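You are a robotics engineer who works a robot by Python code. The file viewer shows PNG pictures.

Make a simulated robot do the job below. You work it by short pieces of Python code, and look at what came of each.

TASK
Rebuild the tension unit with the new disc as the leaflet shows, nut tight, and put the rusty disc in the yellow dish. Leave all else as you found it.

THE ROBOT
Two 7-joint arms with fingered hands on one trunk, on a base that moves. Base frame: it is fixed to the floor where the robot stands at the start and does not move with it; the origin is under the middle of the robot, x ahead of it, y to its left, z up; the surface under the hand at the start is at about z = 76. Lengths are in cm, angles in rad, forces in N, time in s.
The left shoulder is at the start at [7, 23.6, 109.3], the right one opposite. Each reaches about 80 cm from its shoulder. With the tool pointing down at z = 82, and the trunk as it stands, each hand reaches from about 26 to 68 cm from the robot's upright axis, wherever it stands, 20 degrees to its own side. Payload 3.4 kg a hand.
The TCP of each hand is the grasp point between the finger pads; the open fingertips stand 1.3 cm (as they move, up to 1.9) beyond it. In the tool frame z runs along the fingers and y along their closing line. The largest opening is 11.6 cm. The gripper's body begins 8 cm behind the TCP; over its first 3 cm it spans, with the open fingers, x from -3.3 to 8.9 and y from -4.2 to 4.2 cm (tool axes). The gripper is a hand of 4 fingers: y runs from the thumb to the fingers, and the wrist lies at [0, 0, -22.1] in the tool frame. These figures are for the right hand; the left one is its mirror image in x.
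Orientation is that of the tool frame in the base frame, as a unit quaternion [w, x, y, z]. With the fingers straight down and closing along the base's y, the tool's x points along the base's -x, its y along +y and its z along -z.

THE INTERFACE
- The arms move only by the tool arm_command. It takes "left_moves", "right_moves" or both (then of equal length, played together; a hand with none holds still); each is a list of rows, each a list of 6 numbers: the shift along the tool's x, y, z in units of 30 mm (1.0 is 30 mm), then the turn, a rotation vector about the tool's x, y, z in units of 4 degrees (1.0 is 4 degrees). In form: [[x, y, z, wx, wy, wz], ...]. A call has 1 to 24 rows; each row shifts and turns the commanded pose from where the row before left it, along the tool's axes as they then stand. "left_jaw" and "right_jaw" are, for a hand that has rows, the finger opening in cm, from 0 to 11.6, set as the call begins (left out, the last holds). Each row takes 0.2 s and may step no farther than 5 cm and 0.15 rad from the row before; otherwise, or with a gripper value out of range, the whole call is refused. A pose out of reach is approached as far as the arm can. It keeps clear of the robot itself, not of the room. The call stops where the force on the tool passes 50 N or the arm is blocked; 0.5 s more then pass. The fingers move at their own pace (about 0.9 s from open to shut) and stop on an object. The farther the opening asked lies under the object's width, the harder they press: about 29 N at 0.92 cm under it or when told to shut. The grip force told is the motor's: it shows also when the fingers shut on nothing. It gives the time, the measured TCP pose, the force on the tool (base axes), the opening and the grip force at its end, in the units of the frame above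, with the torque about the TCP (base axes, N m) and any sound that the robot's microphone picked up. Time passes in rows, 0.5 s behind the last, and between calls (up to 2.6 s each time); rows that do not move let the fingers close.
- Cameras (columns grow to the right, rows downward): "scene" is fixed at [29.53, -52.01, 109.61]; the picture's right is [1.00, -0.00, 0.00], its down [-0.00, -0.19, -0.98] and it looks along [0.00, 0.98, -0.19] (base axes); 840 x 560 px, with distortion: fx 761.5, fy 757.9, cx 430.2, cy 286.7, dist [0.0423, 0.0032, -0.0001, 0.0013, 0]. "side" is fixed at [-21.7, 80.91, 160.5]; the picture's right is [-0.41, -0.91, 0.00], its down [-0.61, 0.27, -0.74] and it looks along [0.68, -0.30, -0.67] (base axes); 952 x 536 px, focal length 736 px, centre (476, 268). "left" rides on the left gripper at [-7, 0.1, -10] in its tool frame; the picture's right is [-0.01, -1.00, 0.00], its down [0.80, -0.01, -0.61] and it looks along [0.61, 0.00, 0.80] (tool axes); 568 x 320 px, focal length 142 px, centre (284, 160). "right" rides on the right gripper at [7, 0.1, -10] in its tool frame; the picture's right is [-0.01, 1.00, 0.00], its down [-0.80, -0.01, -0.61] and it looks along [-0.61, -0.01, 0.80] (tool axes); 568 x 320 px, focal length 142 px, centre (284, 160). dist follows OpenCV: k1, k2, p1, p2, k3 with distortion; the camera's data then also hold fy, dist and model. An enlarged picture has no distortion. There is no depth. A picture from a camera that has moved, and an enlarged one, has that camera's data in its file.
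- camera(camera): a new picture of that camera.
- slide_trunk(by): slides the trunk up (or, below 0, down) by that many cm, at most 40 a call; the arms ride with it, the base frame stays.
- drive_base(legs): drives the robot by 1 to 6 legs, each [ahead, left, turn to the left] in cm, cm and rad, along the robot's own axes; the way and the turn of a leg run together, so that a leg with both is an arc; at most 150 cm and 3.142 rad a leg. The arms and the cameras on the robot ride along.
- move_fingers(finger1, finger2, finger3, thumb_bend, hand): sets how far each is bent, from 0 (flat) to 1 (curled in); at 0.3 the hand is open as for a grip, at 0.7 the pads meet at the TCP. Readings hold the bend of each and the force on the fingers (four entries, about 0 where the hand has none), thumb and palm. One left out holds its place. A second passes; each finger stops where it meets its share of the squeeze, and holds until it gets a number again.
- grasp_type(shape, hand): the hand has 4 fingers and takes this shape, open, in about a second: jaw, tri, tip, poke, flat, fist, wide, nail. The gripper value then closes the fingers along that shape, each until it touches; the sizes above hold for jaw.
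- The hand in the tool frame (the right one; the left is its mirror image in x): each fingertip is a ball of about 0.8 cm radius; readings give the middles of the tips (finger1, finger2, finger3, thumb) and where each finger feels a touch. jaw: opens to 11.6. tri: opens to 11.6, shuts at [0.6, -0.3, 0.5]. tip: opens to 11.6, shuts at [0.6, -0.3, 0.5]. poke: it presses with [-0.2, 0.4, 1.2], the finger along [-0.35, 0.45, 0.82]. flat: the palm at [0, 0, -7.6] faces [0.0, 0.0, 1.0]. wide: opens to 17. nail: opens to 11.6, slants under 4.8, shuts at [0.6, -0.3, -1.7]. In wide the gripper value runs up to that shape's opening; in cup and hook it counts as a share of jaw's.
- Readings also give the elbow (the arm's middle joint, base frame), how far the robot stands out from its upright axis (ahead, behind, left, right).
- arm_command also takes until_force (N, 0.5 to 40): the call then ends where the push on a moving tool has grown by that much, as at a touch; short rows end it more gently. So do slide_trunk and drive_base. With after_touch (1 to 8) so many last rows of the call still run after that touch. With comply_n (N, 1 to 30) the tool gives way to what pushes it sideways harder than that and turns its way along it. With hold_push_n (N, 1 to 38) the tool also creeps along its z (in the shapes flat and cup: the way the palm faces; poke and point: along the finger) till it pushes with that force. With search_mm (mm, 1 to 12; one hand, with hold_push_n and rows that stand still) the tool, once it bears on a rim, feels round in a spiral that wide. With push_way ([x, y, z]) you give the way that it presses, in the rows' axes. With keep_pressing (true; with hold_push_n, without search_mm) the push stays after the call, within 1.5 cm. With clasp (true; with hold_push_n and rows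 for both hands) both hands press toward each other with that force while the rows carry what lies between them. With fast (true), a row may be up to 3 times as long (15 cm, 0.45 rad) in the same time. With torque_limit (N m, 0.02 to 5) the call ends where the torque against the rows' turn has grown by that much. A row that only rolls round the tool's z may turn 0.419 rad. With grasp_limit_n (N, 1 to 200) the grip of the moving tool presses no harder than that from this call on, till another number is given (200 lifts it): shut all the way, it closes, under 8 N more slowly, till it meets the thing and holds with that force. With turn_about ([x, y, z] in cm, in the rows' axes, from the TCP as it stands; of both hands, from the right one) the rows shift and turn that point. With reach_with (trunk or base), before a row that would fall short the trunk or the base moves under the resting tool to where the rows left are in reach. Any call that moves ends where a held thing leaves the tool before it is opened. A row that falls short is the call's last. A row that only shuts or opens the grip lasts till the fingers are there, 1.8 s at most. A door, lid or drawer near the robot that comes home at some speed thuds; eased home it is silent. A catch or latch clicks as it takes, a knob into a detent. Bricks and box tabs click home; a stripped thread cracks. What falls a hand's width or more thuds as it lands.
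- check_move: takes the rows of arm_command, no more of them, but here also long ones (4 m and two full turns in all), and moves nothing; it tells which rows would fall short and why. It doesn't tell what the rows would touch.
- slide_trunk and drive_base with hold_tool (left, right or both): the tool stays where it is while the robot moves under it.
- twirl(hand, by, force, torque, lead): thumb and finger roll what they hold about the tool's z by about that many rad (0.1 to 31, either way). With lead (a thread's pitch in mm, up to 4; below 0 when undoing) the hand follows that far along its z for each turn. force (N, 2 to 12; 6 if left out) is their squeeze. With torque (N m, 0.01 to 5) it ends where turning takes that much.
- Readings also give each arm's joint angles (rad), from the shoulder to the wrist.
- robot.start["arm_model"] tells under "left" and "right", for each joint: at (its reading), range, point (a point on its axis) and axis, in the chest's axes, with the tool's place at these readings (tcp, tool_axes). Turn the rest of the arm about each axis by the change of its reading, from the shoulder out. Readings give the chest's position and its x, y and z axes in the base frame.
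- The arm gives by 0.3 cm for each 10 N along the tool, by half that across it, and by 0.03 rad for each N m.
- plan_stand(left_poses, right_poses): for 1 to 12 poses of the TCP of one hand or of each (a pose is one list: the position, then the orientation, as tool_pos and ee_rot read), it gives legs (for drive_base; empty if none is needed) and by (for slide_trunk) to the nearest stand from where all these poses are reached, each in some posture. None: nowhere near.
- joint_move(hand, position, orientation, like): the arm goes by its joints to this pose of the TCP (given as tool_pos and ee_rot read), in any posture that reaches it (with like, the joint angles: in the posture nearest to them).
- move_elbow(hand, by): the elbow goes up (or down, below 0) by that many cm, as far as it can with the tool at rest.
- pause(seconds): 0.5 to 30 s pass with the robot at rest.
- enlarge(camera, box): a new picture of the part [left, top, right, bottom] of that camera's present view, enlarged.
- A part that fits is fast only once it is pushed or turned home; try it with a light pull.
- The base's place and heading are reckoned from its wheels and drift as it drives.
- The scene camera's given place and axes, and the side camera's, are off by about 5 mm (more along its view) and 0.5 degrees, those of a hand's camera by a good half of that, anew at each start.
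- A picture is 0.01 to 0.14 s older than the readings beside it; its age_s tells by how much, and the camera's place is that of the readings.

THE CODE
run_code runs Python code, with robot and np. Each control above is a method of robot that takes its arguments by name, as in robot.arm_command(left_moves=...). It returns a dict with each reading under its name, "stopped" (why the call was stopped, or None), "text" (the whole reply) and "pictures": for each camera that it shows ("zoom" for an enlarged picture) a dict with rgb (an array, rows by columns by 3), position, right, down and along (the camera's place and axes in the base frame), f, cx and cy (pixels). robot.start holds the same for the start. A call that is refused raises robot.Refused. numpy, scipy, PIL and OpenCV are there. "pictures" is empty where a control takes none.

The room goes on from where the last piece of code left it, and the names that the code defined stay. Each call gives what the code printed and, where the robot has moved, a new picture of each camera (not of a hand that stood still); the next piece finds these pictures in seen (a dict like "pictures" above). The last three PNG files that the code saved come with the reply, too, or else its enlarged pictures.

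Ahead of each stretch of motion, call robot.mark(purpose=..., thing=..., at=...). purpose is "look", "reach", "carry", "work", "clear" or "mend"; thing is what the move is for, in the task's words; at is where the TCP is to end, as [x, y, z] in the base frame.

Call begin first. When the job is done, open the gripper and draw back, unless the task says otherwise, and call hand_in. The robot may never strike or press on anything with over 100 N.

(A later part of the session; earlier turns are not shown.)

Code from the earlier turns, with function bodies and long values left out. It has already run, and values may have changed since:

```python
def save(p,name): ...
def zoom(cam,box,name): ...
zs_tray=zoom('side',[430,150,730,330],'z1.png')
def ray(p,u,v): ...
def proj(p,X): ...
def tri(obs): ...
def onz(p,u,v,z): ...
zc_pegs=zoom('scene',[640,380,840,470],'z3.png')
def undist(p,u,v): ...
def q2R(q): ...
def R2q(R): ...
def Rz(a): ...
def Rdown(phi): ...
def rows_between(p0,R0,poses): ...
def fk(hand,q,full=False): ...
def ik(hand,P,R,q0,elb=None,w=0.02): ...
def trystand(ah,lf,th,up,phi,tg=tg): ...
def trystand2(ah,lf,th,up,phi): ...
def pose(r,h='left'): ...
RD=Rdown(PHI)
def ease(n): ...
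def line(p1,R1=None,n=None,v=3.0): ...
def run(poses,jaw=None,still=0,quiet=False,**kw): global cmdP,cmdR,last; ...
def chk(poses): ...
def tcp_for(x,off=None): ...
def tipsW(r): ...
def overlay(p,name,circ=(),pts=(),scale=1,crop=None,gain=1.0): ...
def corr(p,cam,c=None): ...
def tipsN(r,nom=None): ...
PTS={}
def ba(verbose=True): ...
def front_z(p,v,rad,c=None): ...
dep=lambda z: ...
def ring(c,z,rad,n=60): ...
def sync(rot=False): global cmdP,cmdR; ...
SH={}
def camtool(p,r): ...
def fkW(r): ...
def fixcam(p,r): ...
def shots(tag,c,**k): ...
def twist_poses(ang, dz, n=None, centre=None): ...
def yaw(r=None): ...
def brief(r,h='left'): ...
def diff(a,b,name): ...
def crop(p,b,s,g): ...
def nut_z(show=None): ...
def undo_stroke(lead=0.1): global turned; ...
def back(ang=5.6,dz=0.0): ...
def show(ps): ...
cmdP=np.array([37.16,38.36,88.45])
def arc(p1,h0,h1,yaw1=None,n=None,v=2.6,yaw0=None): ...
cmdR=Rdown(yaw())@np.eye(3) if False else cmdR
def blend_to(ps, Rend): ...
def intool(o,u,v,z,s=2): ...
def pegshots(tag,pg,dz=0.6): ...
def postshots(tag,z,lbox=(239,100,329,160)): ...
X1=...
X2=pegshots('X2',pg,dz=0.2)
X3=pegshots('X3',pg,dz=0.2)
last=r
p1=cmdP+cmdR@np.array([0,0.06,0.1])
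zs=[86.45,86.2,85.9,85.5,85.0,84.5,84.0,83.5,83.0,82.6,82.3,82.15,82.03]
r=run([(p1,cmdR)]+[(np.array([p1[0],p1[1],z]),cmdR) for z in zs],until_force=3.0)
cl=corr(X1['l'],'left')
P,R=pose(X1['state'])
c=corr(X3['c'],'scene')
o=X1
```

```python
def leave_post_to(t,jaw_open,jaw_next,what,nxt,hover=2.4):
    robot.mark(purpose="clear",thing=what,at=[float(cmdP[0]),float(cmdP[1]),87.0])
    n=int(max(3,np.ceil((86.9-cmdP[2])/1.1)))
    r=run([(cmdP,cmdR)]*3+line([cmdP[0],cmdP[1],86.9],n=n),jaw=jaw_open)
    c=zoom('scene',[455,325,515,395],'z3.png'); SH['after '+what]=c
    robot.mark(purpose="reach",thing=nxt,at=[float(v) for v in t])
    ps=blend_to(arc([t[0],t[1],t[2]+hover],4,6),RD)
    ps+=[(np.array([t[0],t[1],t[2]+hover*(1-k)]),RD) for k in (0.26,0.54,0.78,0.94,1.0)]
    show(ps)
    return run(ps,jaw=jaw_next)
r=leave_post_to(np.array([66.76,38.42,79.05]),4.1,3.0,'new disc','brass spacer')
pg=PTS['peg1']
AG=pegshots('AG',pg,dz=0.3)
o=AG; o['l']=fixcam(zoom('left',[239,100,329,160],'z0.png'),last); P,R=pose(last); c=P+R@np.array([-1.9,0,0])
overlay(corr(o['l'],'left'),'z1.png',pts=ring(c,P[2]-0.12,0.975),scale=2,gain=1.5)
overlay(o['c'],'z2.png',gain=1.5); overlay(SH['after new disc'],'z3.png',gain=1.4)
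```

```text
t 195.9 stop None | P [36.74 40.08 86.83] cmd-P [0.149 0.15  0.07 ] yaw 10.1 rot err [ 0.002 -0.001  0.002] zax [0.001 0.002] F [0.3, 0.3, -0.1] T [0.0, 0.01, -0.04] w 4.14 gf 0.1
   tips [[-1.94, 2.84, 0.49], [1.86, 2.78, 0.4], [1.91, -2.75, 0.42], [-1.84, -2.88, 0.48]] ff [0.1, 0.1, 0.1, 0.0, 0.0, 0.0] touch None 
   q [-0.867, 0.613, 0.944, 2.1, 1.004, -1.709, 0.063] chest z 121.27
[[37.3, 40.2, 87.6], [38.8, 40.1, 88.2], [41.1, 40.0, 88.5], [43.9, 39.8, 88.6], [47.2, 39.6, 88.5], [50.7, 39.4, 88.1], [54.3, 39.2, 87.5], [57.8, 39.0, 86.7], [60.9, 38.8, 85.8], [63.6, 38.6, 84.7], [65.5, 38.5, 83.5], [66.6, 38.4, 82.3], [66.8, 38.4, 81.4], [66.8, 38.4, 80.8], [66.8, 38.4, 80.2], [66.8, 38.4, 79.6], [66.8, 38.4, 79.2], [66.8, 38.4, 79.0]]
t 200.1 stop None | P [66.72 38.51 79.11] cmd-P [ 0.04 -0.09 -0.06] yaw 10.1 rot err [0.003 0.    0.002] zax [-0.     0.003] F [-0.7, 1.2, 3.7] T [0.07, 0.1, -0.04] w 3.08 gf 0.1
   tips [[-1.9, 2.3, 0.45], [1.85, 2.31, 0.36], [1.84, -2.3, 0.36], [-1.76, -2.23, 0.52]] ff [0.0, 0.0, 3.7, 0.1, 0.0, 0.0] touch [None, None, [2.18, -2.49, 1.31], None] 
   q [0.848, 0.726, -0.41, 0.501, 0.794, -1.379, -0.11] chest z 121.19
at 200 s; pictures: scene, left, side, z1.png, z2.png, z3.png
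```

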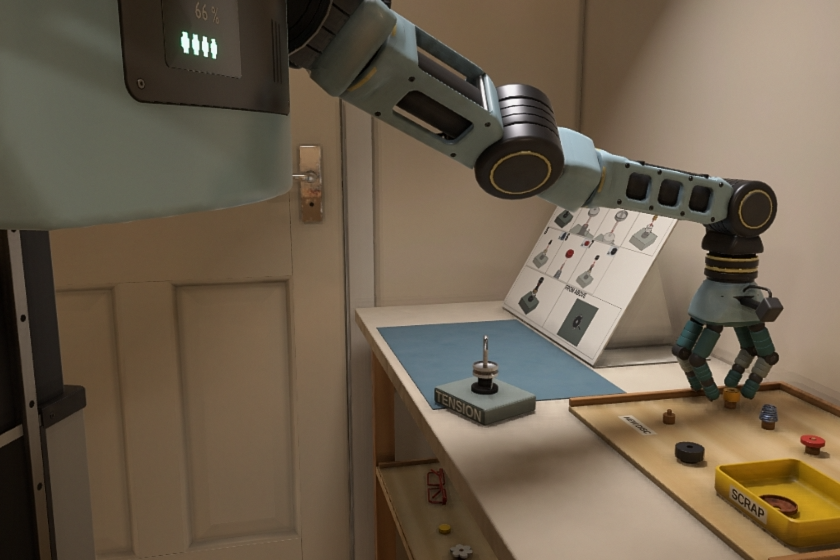

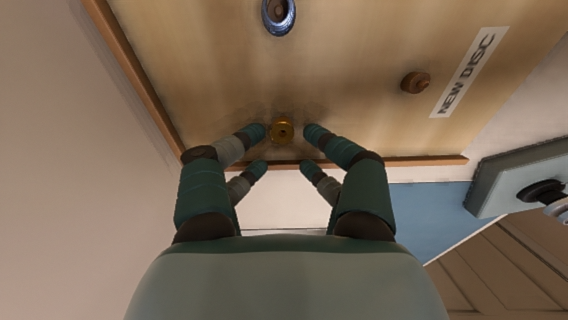

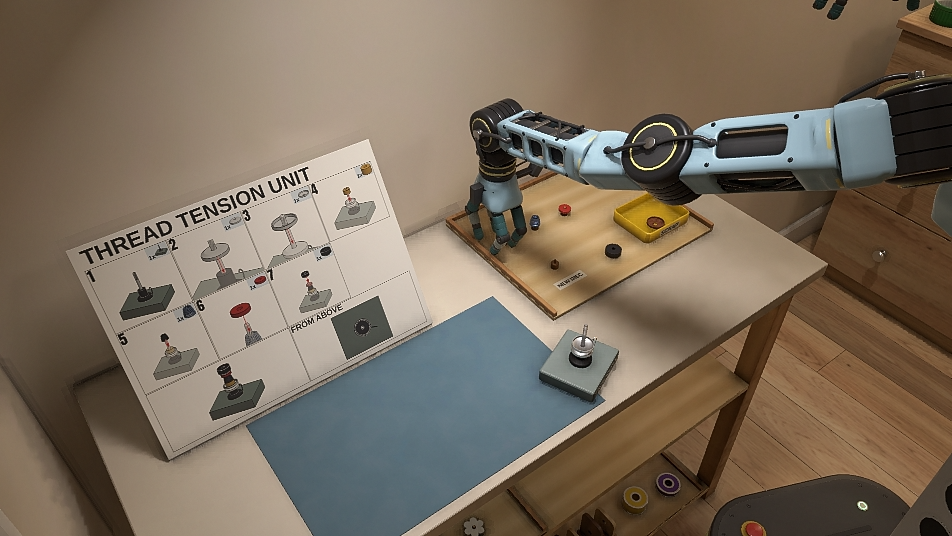

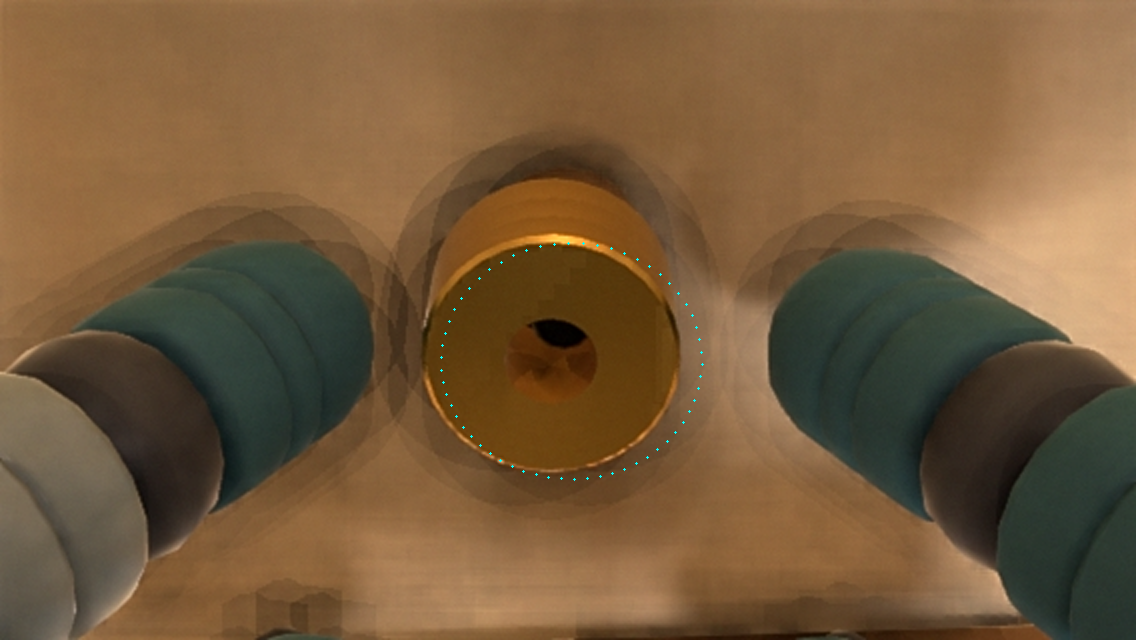

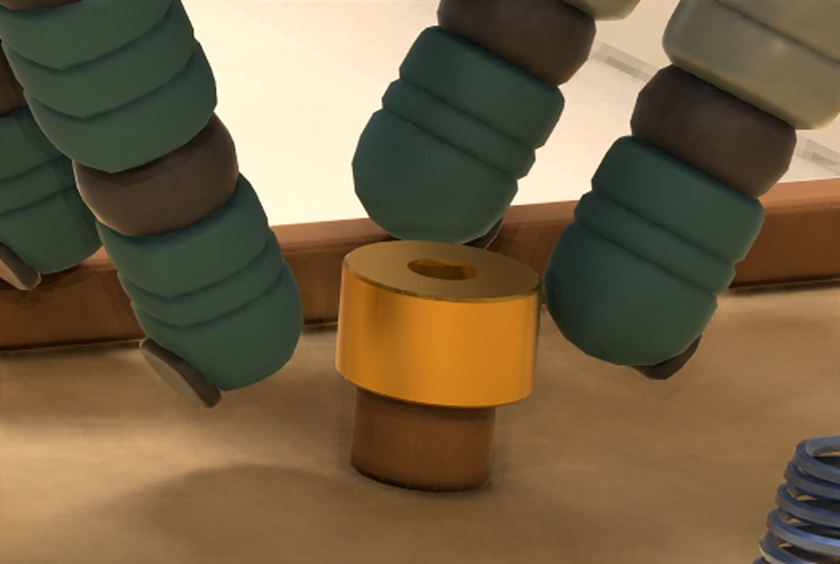

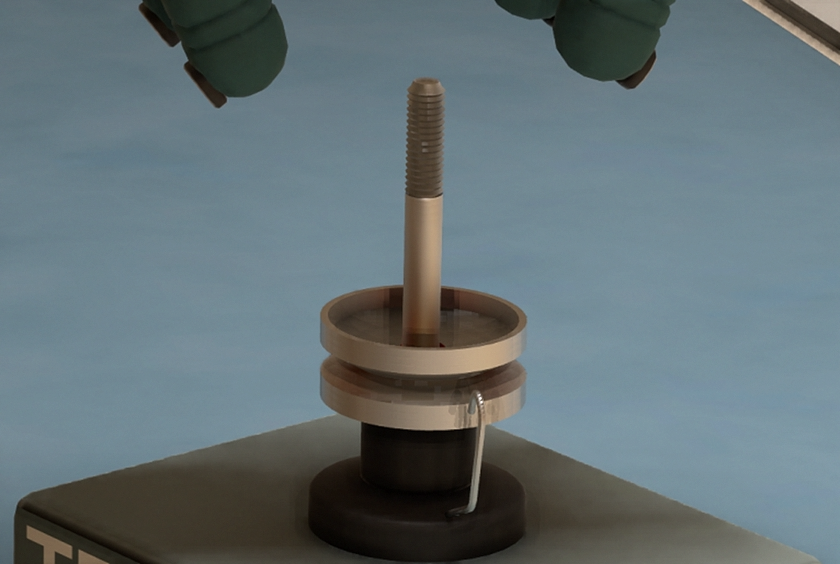

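```python
r=run(line(cmdP+cmdR@np.array([-0.10,0.12,0.0]),n=2),jaw=0,still=7,grasp_limit_n=5)
AH=pegshots('AH',pg,dz=0.3)
o=AH; o['l']=fixcam(zoom('left',[239,100,329,160],'z0.png'),last); P,R=pose(last); c=P+R@np.array([-1.9,0,0])
overlay(corr(o['l'],'left'),'z1.png',pts=ring(c,P[2]-0.12,0.975),scale=2,gain=1.5)
overlay(o['c'],'z2.png',gain=1.5)
```

```text
t 203.3 stop None | P [66.76 38.35 79.13] cmd-P [ 0.136 -0.008 -0.08 ] yaw 10.1 rot err [ 0.002 -0.001  0.002] zax [0.001 0.002] F [-0.37, 0.21, 0.58] T [0.02, -0.02, 0.03] w 0.87 gf 5.1
   tips [[-1.82, 1.46, 0.49], [1.8, 0.41, 0.49], [1.92, -0.78, 0.45], [-1.69, -1.59, 0.51]] ff [5.0, 0.0, 0.1, 0.1, 4.6, 0.0] touch [[-1.83, 0.91, 0.42], None, None, [-1.87, -0.96, 0.52]] 
   q [0.834, 0.73, -0.407, 0.525, 0.798, -1.384, -0.098] chest z 121.12
at 203 s; pictures: scene, left, side, z0.png, z1.png, z2.png
```

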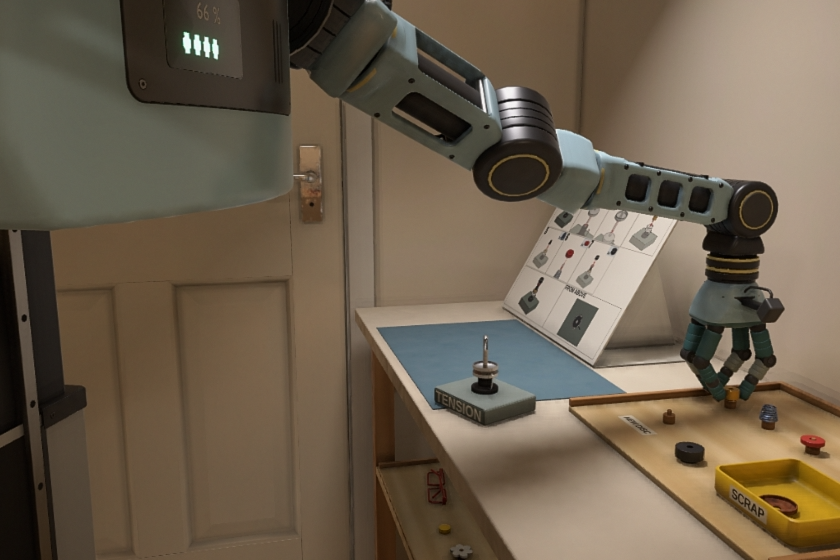

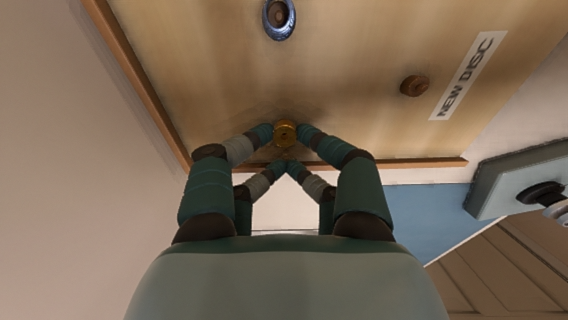

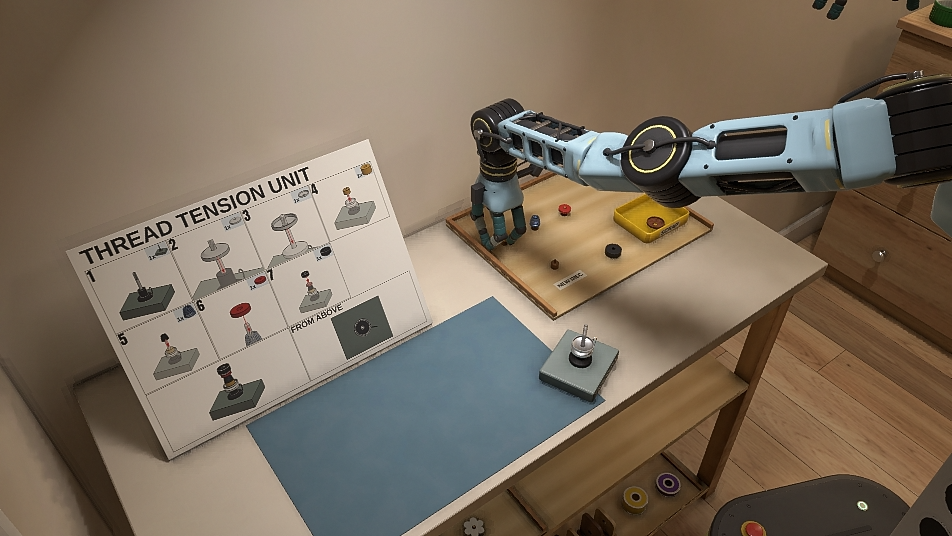

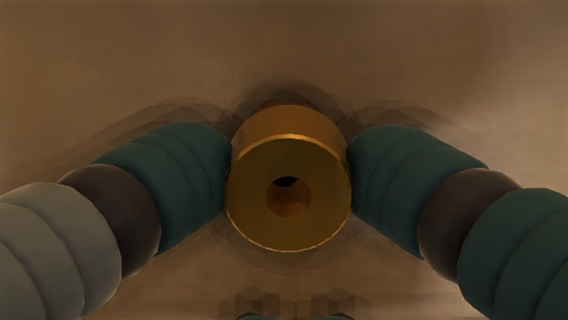

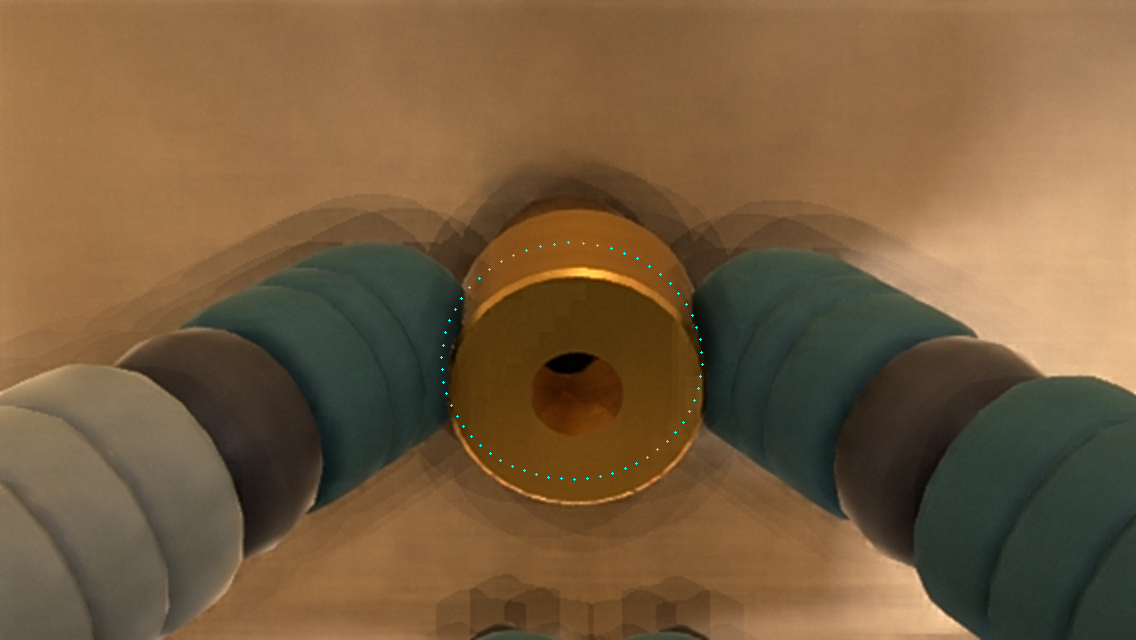

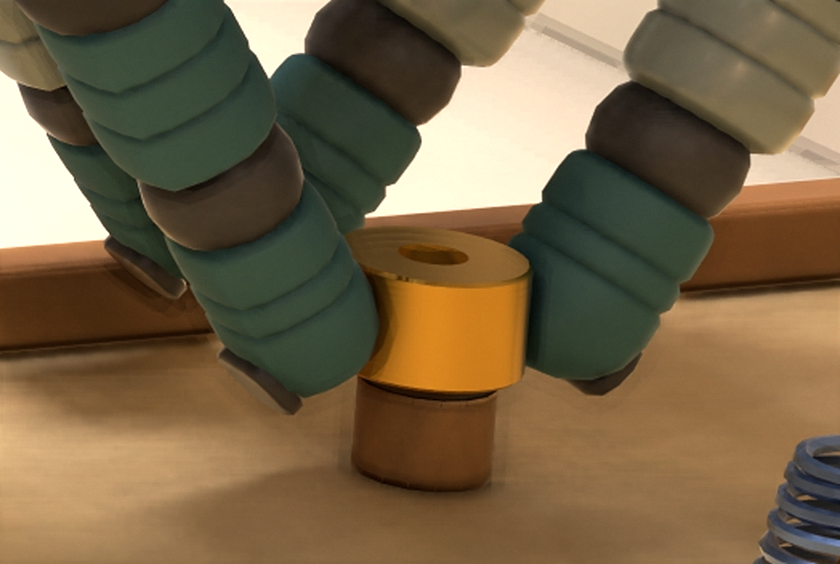

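```python
robot.mark(purpose="carry",thing="brass spacer, onto the post",at=[37.07,40.21,83.0])
r=run(line(cmdP+[0,0,1.5],n=4),until_force=5)
if r['stopped'] is None:
    ps=blend_to(arc([37.07,40.21,86.95],8,5),RD); show(ps)
    r=run(ps)
    AI=postshots('AI',85.6,lbox=(239,100,329,160))
```

```text
t 204.5 stop None | P [66.83 38.29 80.63] cmd-P [ 0.066  0.052 -0.08 ] yaw 10.1 rot err [ 0.002 -0.001  0.002] zax [0.001 0.002] F [-0.1, 0.1, 0.6] T [-0.01, 0.0, 0.02] w 0.87 gf 4.8
   tips [[-1.82, 1.46, 0.49], [1.8, 0.41, 0.49], [1.92, -0.78, 0.45], [-1.69, -1.59, 0.51]] ff [4.9, 0.0, 0.0, 0.0, 4.9, 0.0] touch [[-1.8, 0.87, 0.51], None, None, [-1.86, -1.04, 0.47]] 
   q [0.806, 0.761, -0.393, 0.616, 0.808, -1.436, -0.065] chest z 121.12
[[66.8, 38.3, 81.4], [66.1, 38.4, 82.7], [64.7, 38.5, 84.2], [62.4, 38.6, 85.5], [59.6, 38.8, 86.7], [56.4, 39.0, 87.7], [53.0, 39.2, 88.4], [49.6, 39.4, 89.0], [46.2, 39.6, 89.2], [43.2, 39.8, 89.3], [40.6, 40.0, 89.0], [38.6, 40.1, 88.5], [37.3, 40.2, 87.7], [37.1, 40.2, 87.0]]
t 207.8 stop None | P [36.78 40.22 86.97] cmd-P [ 0.29 -0.01 -0.02] yaw 10.1 rot err [ 0.002 -0.001  0.002] zax [0.001 0.002] F [0.0, -1.0, 0.0] T [0.01, 0.03, -0.02] w 0.87 gf 4.7
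   tips [[-1.82, 1.46, 0.49], [1.8, 0.41, 0.49], [1.92, -0.78, 0.45], [-1.69, -1.59, 0.51]] ff [4.7, 0.1, 0.1, 0.0, 4.7, 0.1] touch [[-1.93, 0.86, 0.46], None, None, [-1.95, -1.01, 0.55]] 
   q [-0.89, 0.627, 0.948, 2.1, 1.021, -1.693, 0.077] chest z 121.28
at 208 s; pictures: scene, left, side, z1.png, z0.png, z2.png
```

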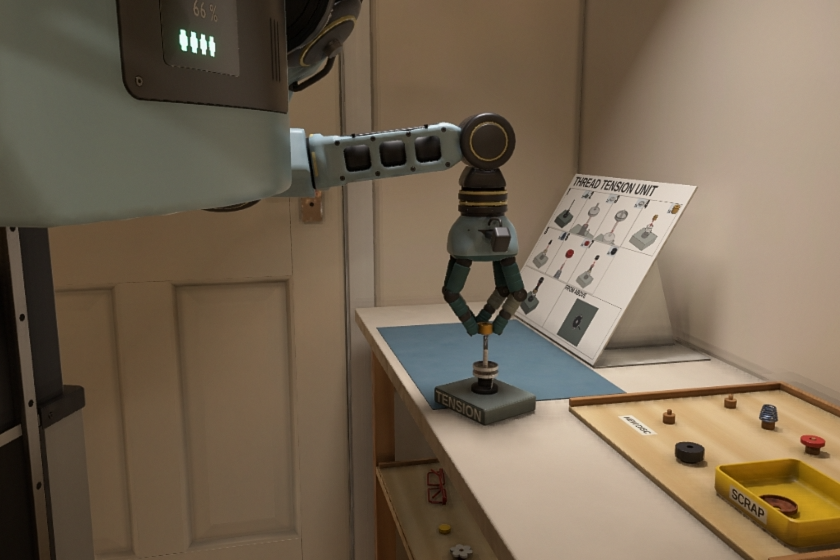

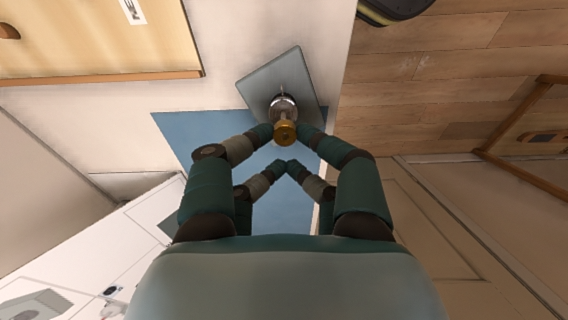

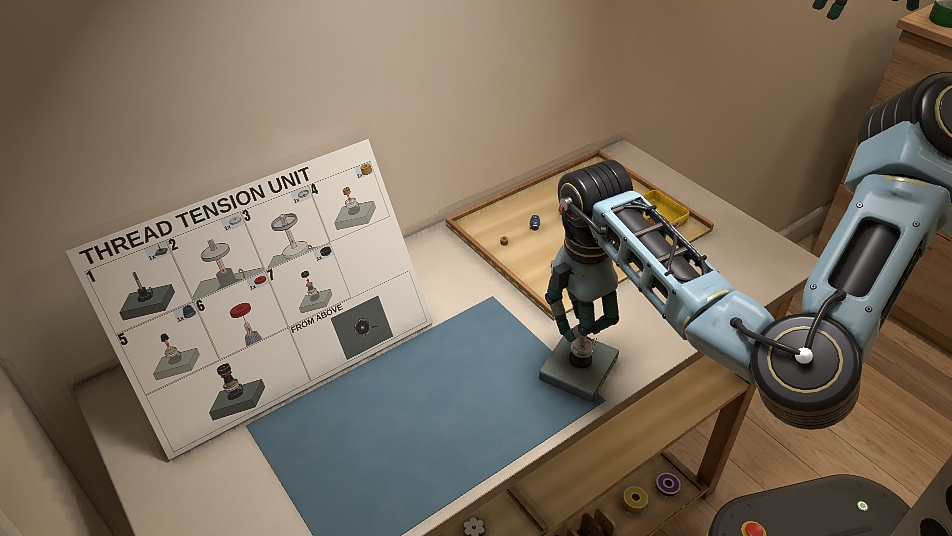

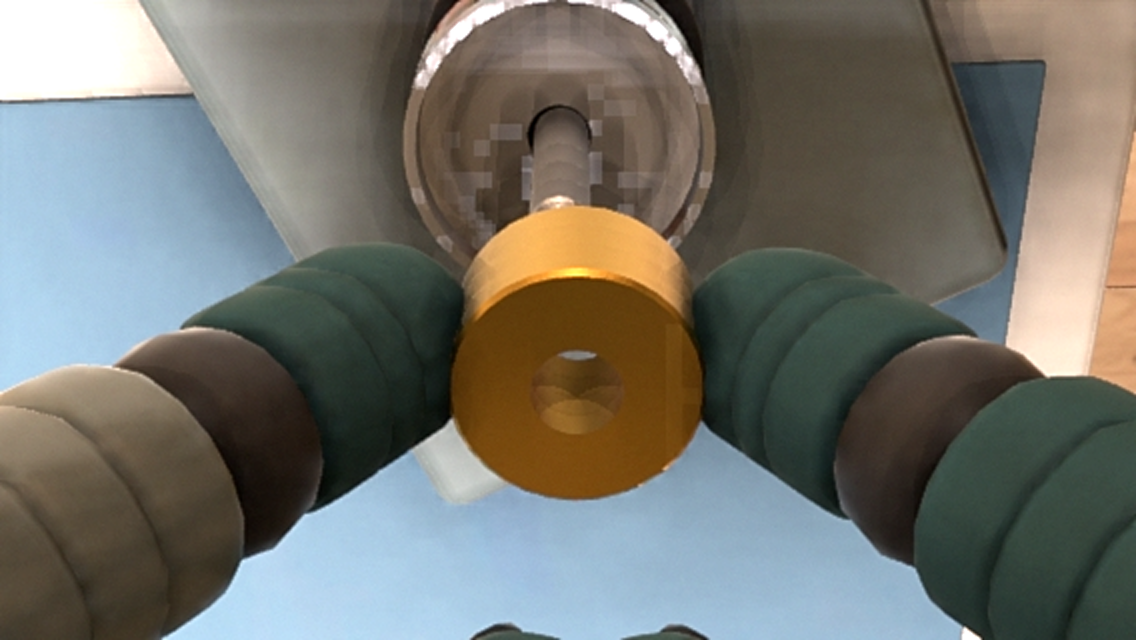

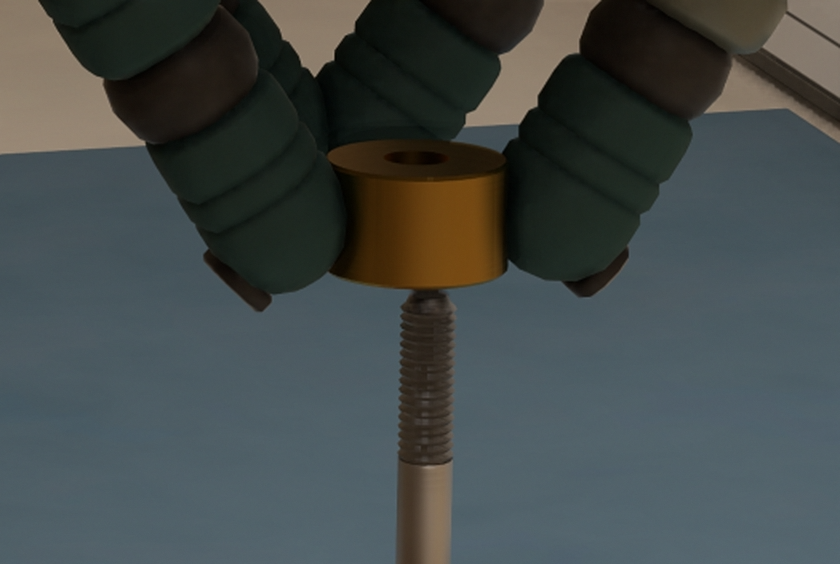

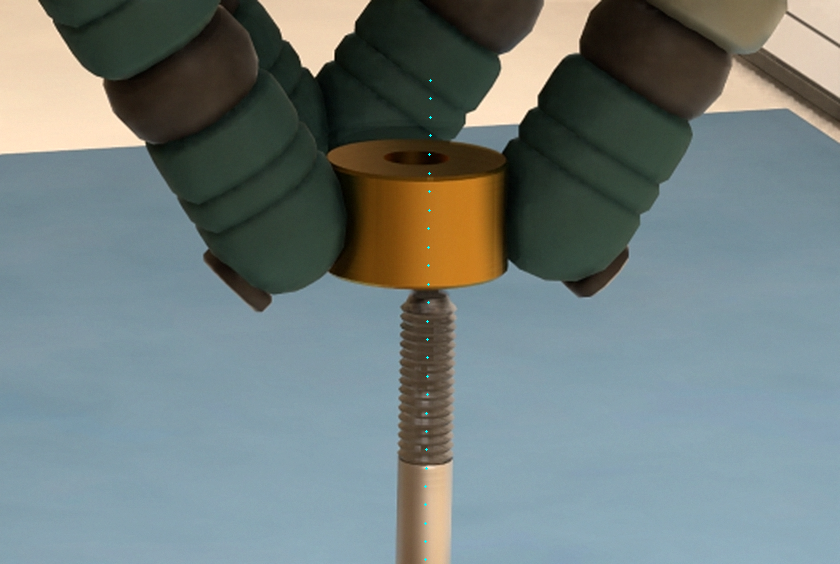

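```python
p1=cmdP+cmdR@np.array([0.02,0.15,0.03])
zs=[86.85,86.65,86.4,86.1,85.7,85.25,84.8,84.3,83.85,83.5,83.3,83.2]
r=run([(p1,cmdR)]+[(np.array([p1[0],p1[1],z]),cmdR) for z in zs],until_force=3.5)
if r['stopped']: cmdP[2]=pose(r)[0][2]
AJ=postshots('AJ',pose(r)[0][2]-0.3,lbox=(229,95,339,165))
```

```text
t 210.9 stop None | P [37.01 40.11 83.27] cmd-P [ 0.204  0.146 -0.07 ] yaw 10.1 rot err [ 0.002 -0.001  0.002] zax [0.001 0.002] F [0.5, 1.4, 0.5] T [-0.02, 0.02, -0.04] w 0.84 gf 4.7
   tips [[-1.93, 1.43, 0.36], [1.8, 0.41, 0.49], [1.92, -0.78, 0.45], [-1.75, -1.62, 0.42]] ff [5.1, 0.0, 0.1, 0.1, 4.8, 0.0] touch [[-1.8, 0.88, 0.35], None, None, [-1.93, -1.13, 0.46]] 
   q [-0.869, 0.62, 0.845, 2.032, 0.96, -1.597, 0.063] chest z 121.28
at 211 s; pictures: scene, left, side, z1.png, z0.png, z2.png
```

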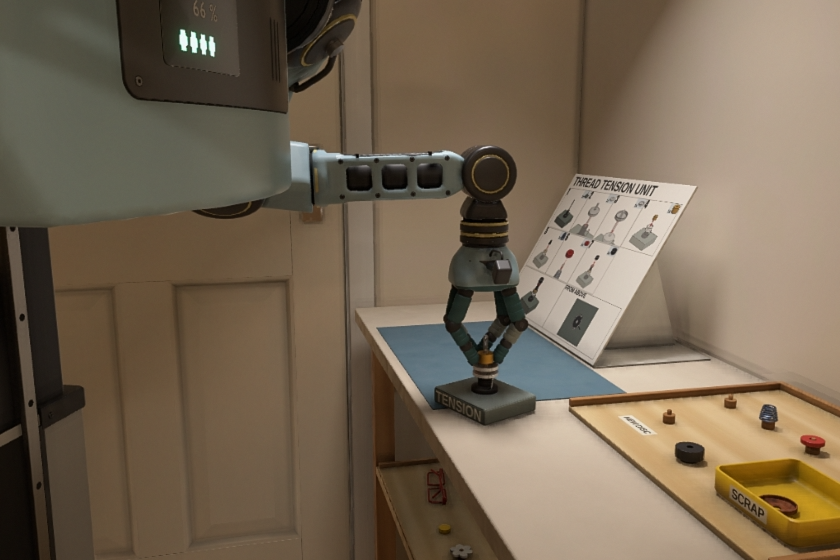

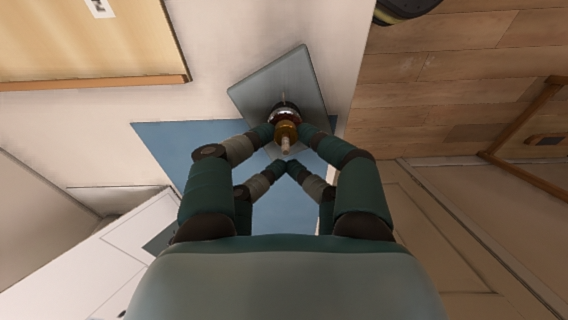

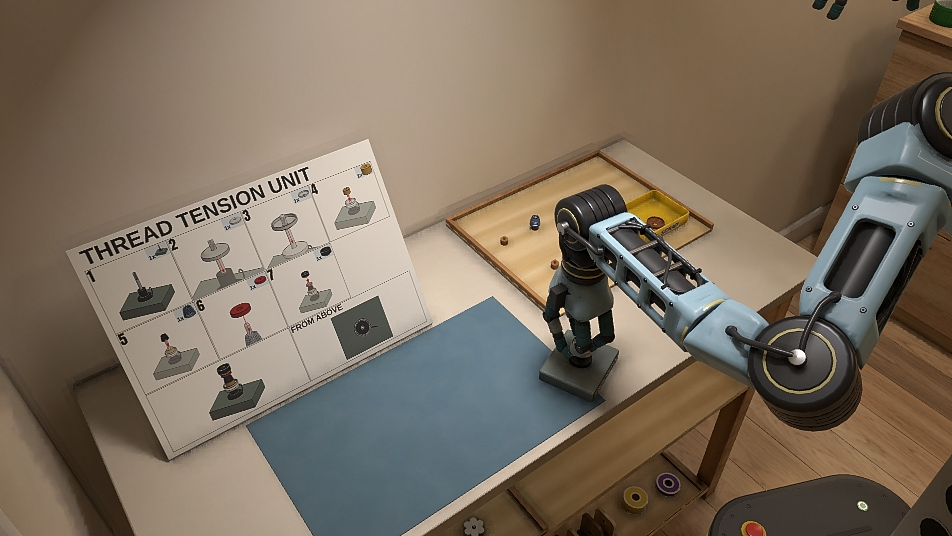

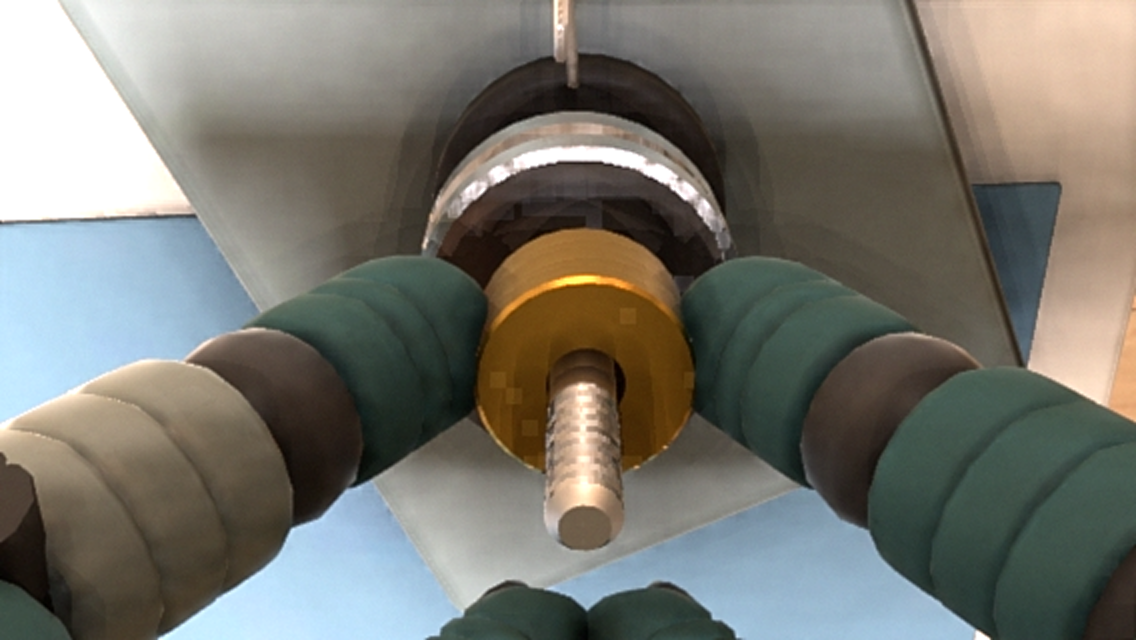

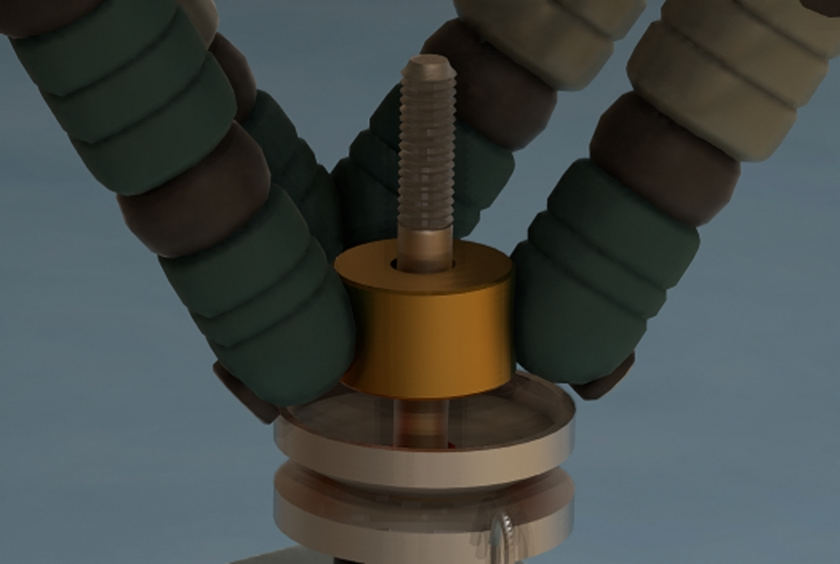

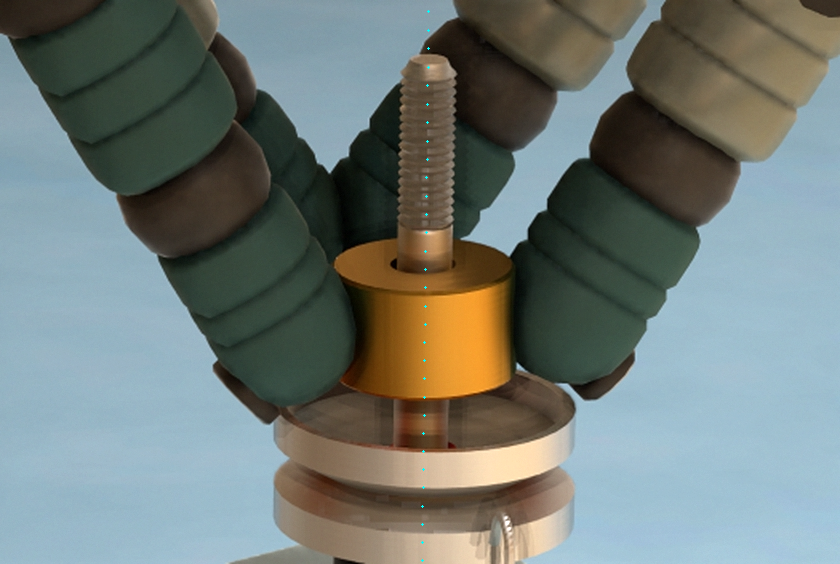

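```python
r=leave_post_to(np.array([68.32,31.63,78.9]),3.0,3.0,'brass spacer','spring',hover=2.6)
pg=PTS['peg2']
AK=pegshots('AK',pg,dz=0.3)
o=AK; o['l']=fixcam(zoom('left',[239,100,329,160],'z0.png'),last); P,R=pose(last); c=P+R@np.array([-1.9,0,0])
overlay(corr(o['l'],'left'),'z1.png',pts=ring(c,P[2]+0.35,0.74)+ring(c,P[2]-1.15,0.975),scale=2,gain=1.5)
overlay(o['c'],'z2.png',gain=1.5); overlay(SH['after brass spacer'],'z3.png',gain=1.4)
```

```text
t 214.1 stop None | P [37.15 40.12 86.75] cmd-P [0.064 0.136 0.15 ] yaw 10.1 rot err [0.    0.    0.002] zax [0. 0.] F [0.6, 0.5, 0.3] T [0.02, 0.03, -0.02] w 2.94 gf 0.1
   tips [[-1.88, 2.27, 0.46], [1.92, 2.47, 0.6], [1.95, -2.28, 0.49], [-1.83, -2.42, 0.44]] ff [0.1, 0.1, 0.0, 0.0, 0.0, 0.1] touch None 
   q [-0.876, 0.634, 0.937, 2.089, 1.016, -1.693, 0.077] chest z 121.28
[[37.6, 40.1, 87.6], [39.0, 39.8, 88.2], [41.0, 39.2, 88.5], [43.6, 38.5, 88.6], [46.7, 37.6, 88.6], [50.0, 36.7, 88.3], [53.4, 35.8, 87.9], [56.8, 34.8, 87.3], [60.1, 33.9, 86.5], [63.0, 33.1, 85.6], [65.4, 32.4, 84.6], [67.2, 31.9, 83.5], [68.1, 31.7, 82.3], [68.3, 31.6, 81.5], [68.3, 31.6, 80.8], [68.3, 31.6, 80.1], [68.3, 31.6, 79.5], [68.3, 31.6, 79.1], [68.3, 31.6, 78.9]]
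t 218.9 stop None | P [68.28 31.63 78.82] cmd-P [0.04 0.   0.08] yaw 10.0 rot err [ 0.    -0.003 -0.   ] zax [0.003 0.   ] F [0.0, -0.1, -0.6] T [-0.01, 0.0, 0.02] w 2.94 gf 0.1
   tips [[-1.88, 2.27, 0.46], [1.92, 2.47, 0.6], [1.95, -2.28, 0.49], [-1.83, -2.42, 0.44]] ff [0.1, 0.0, 0.1, 0.0, 0.1, 0.1] touch None 
   q [0.792, 0.684, -0.483, 0.703, 0.82, -1.424, 0.099] chest z 121.13
at 219 s; pictures: scene, left, side, z1.png, z2.png, z3.png
```

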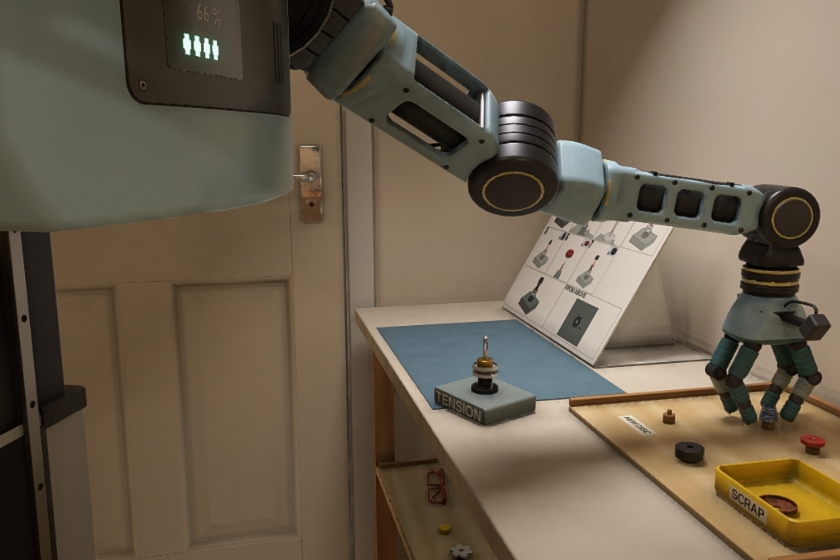

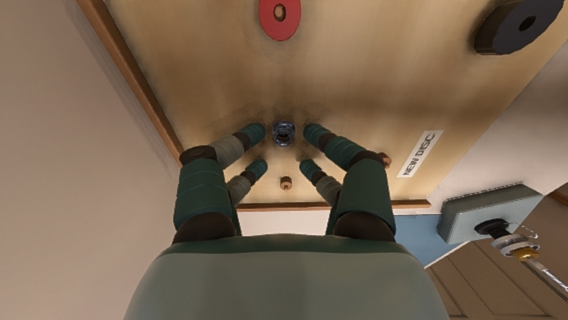

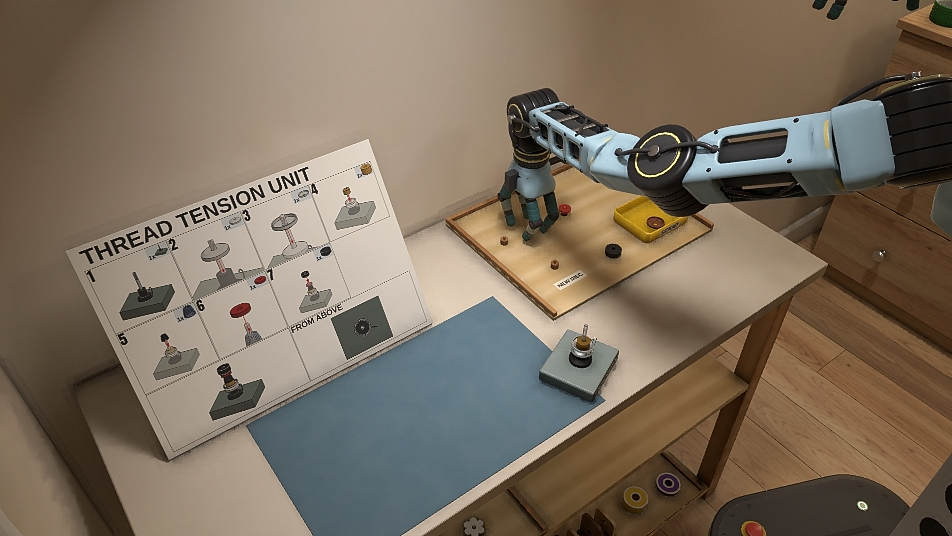

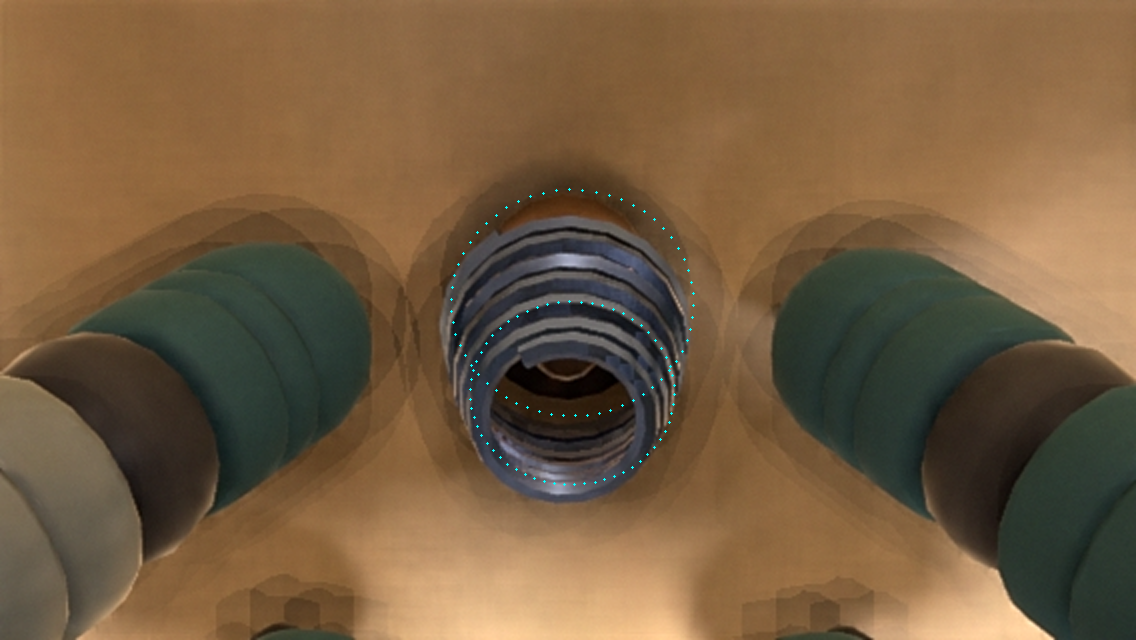

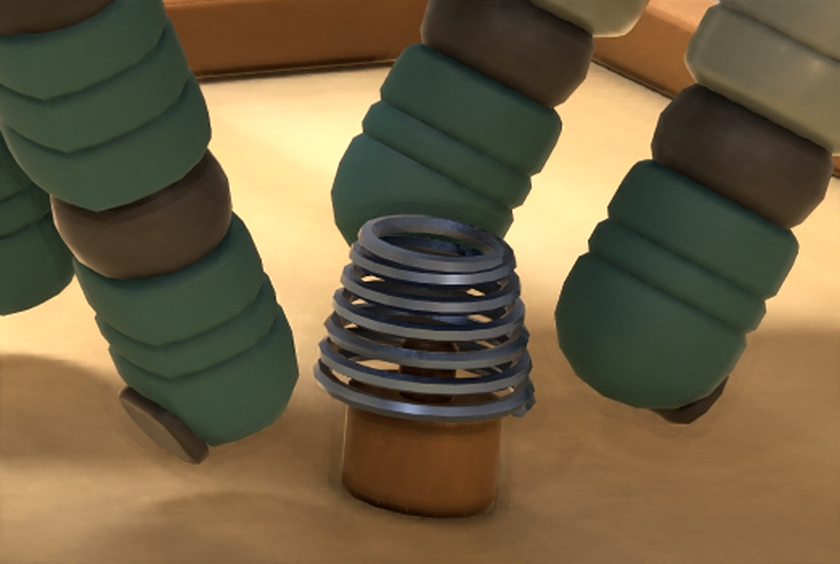

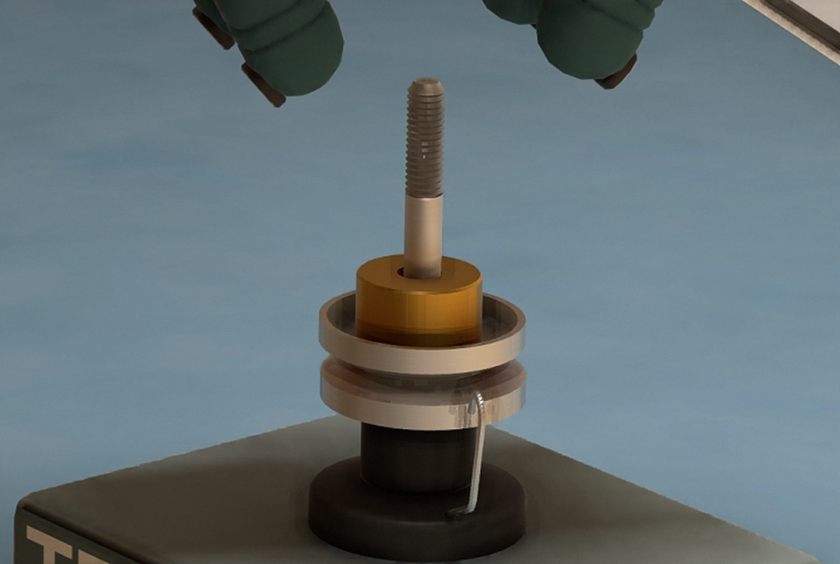

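```python
import inspect
o=pegshots('AK2',PTS['peg2'],dz=0.2)
print(list(SH.keys()))
```

```text
['D', 'E', 'F', 'H', 'J', 'K', 'L', 'M0', 'M', 'N', 'O', 'Q', 'Q2', 'R1', 'R2', 'R3', 'T1', 'T2', 'T3', 'U1', 'U2', 'U3', 'V1', 'V2', 'V3', 'V4', 'W1', 'W2', 'W3', 'W4', 'W5', 'X1', 'X2', 'X3', 'Y1', 'Y2', 'Y3', 'AA', 'AB', 'AC', 'AD', 'AE', 'AF', 'after new disc', 'AG', 'AH', 'AI', 'AJ', 'after brass spacer', 'AK', 'AK2']
at 219 s; pictures: z1.png, z0.png, z2.png
```

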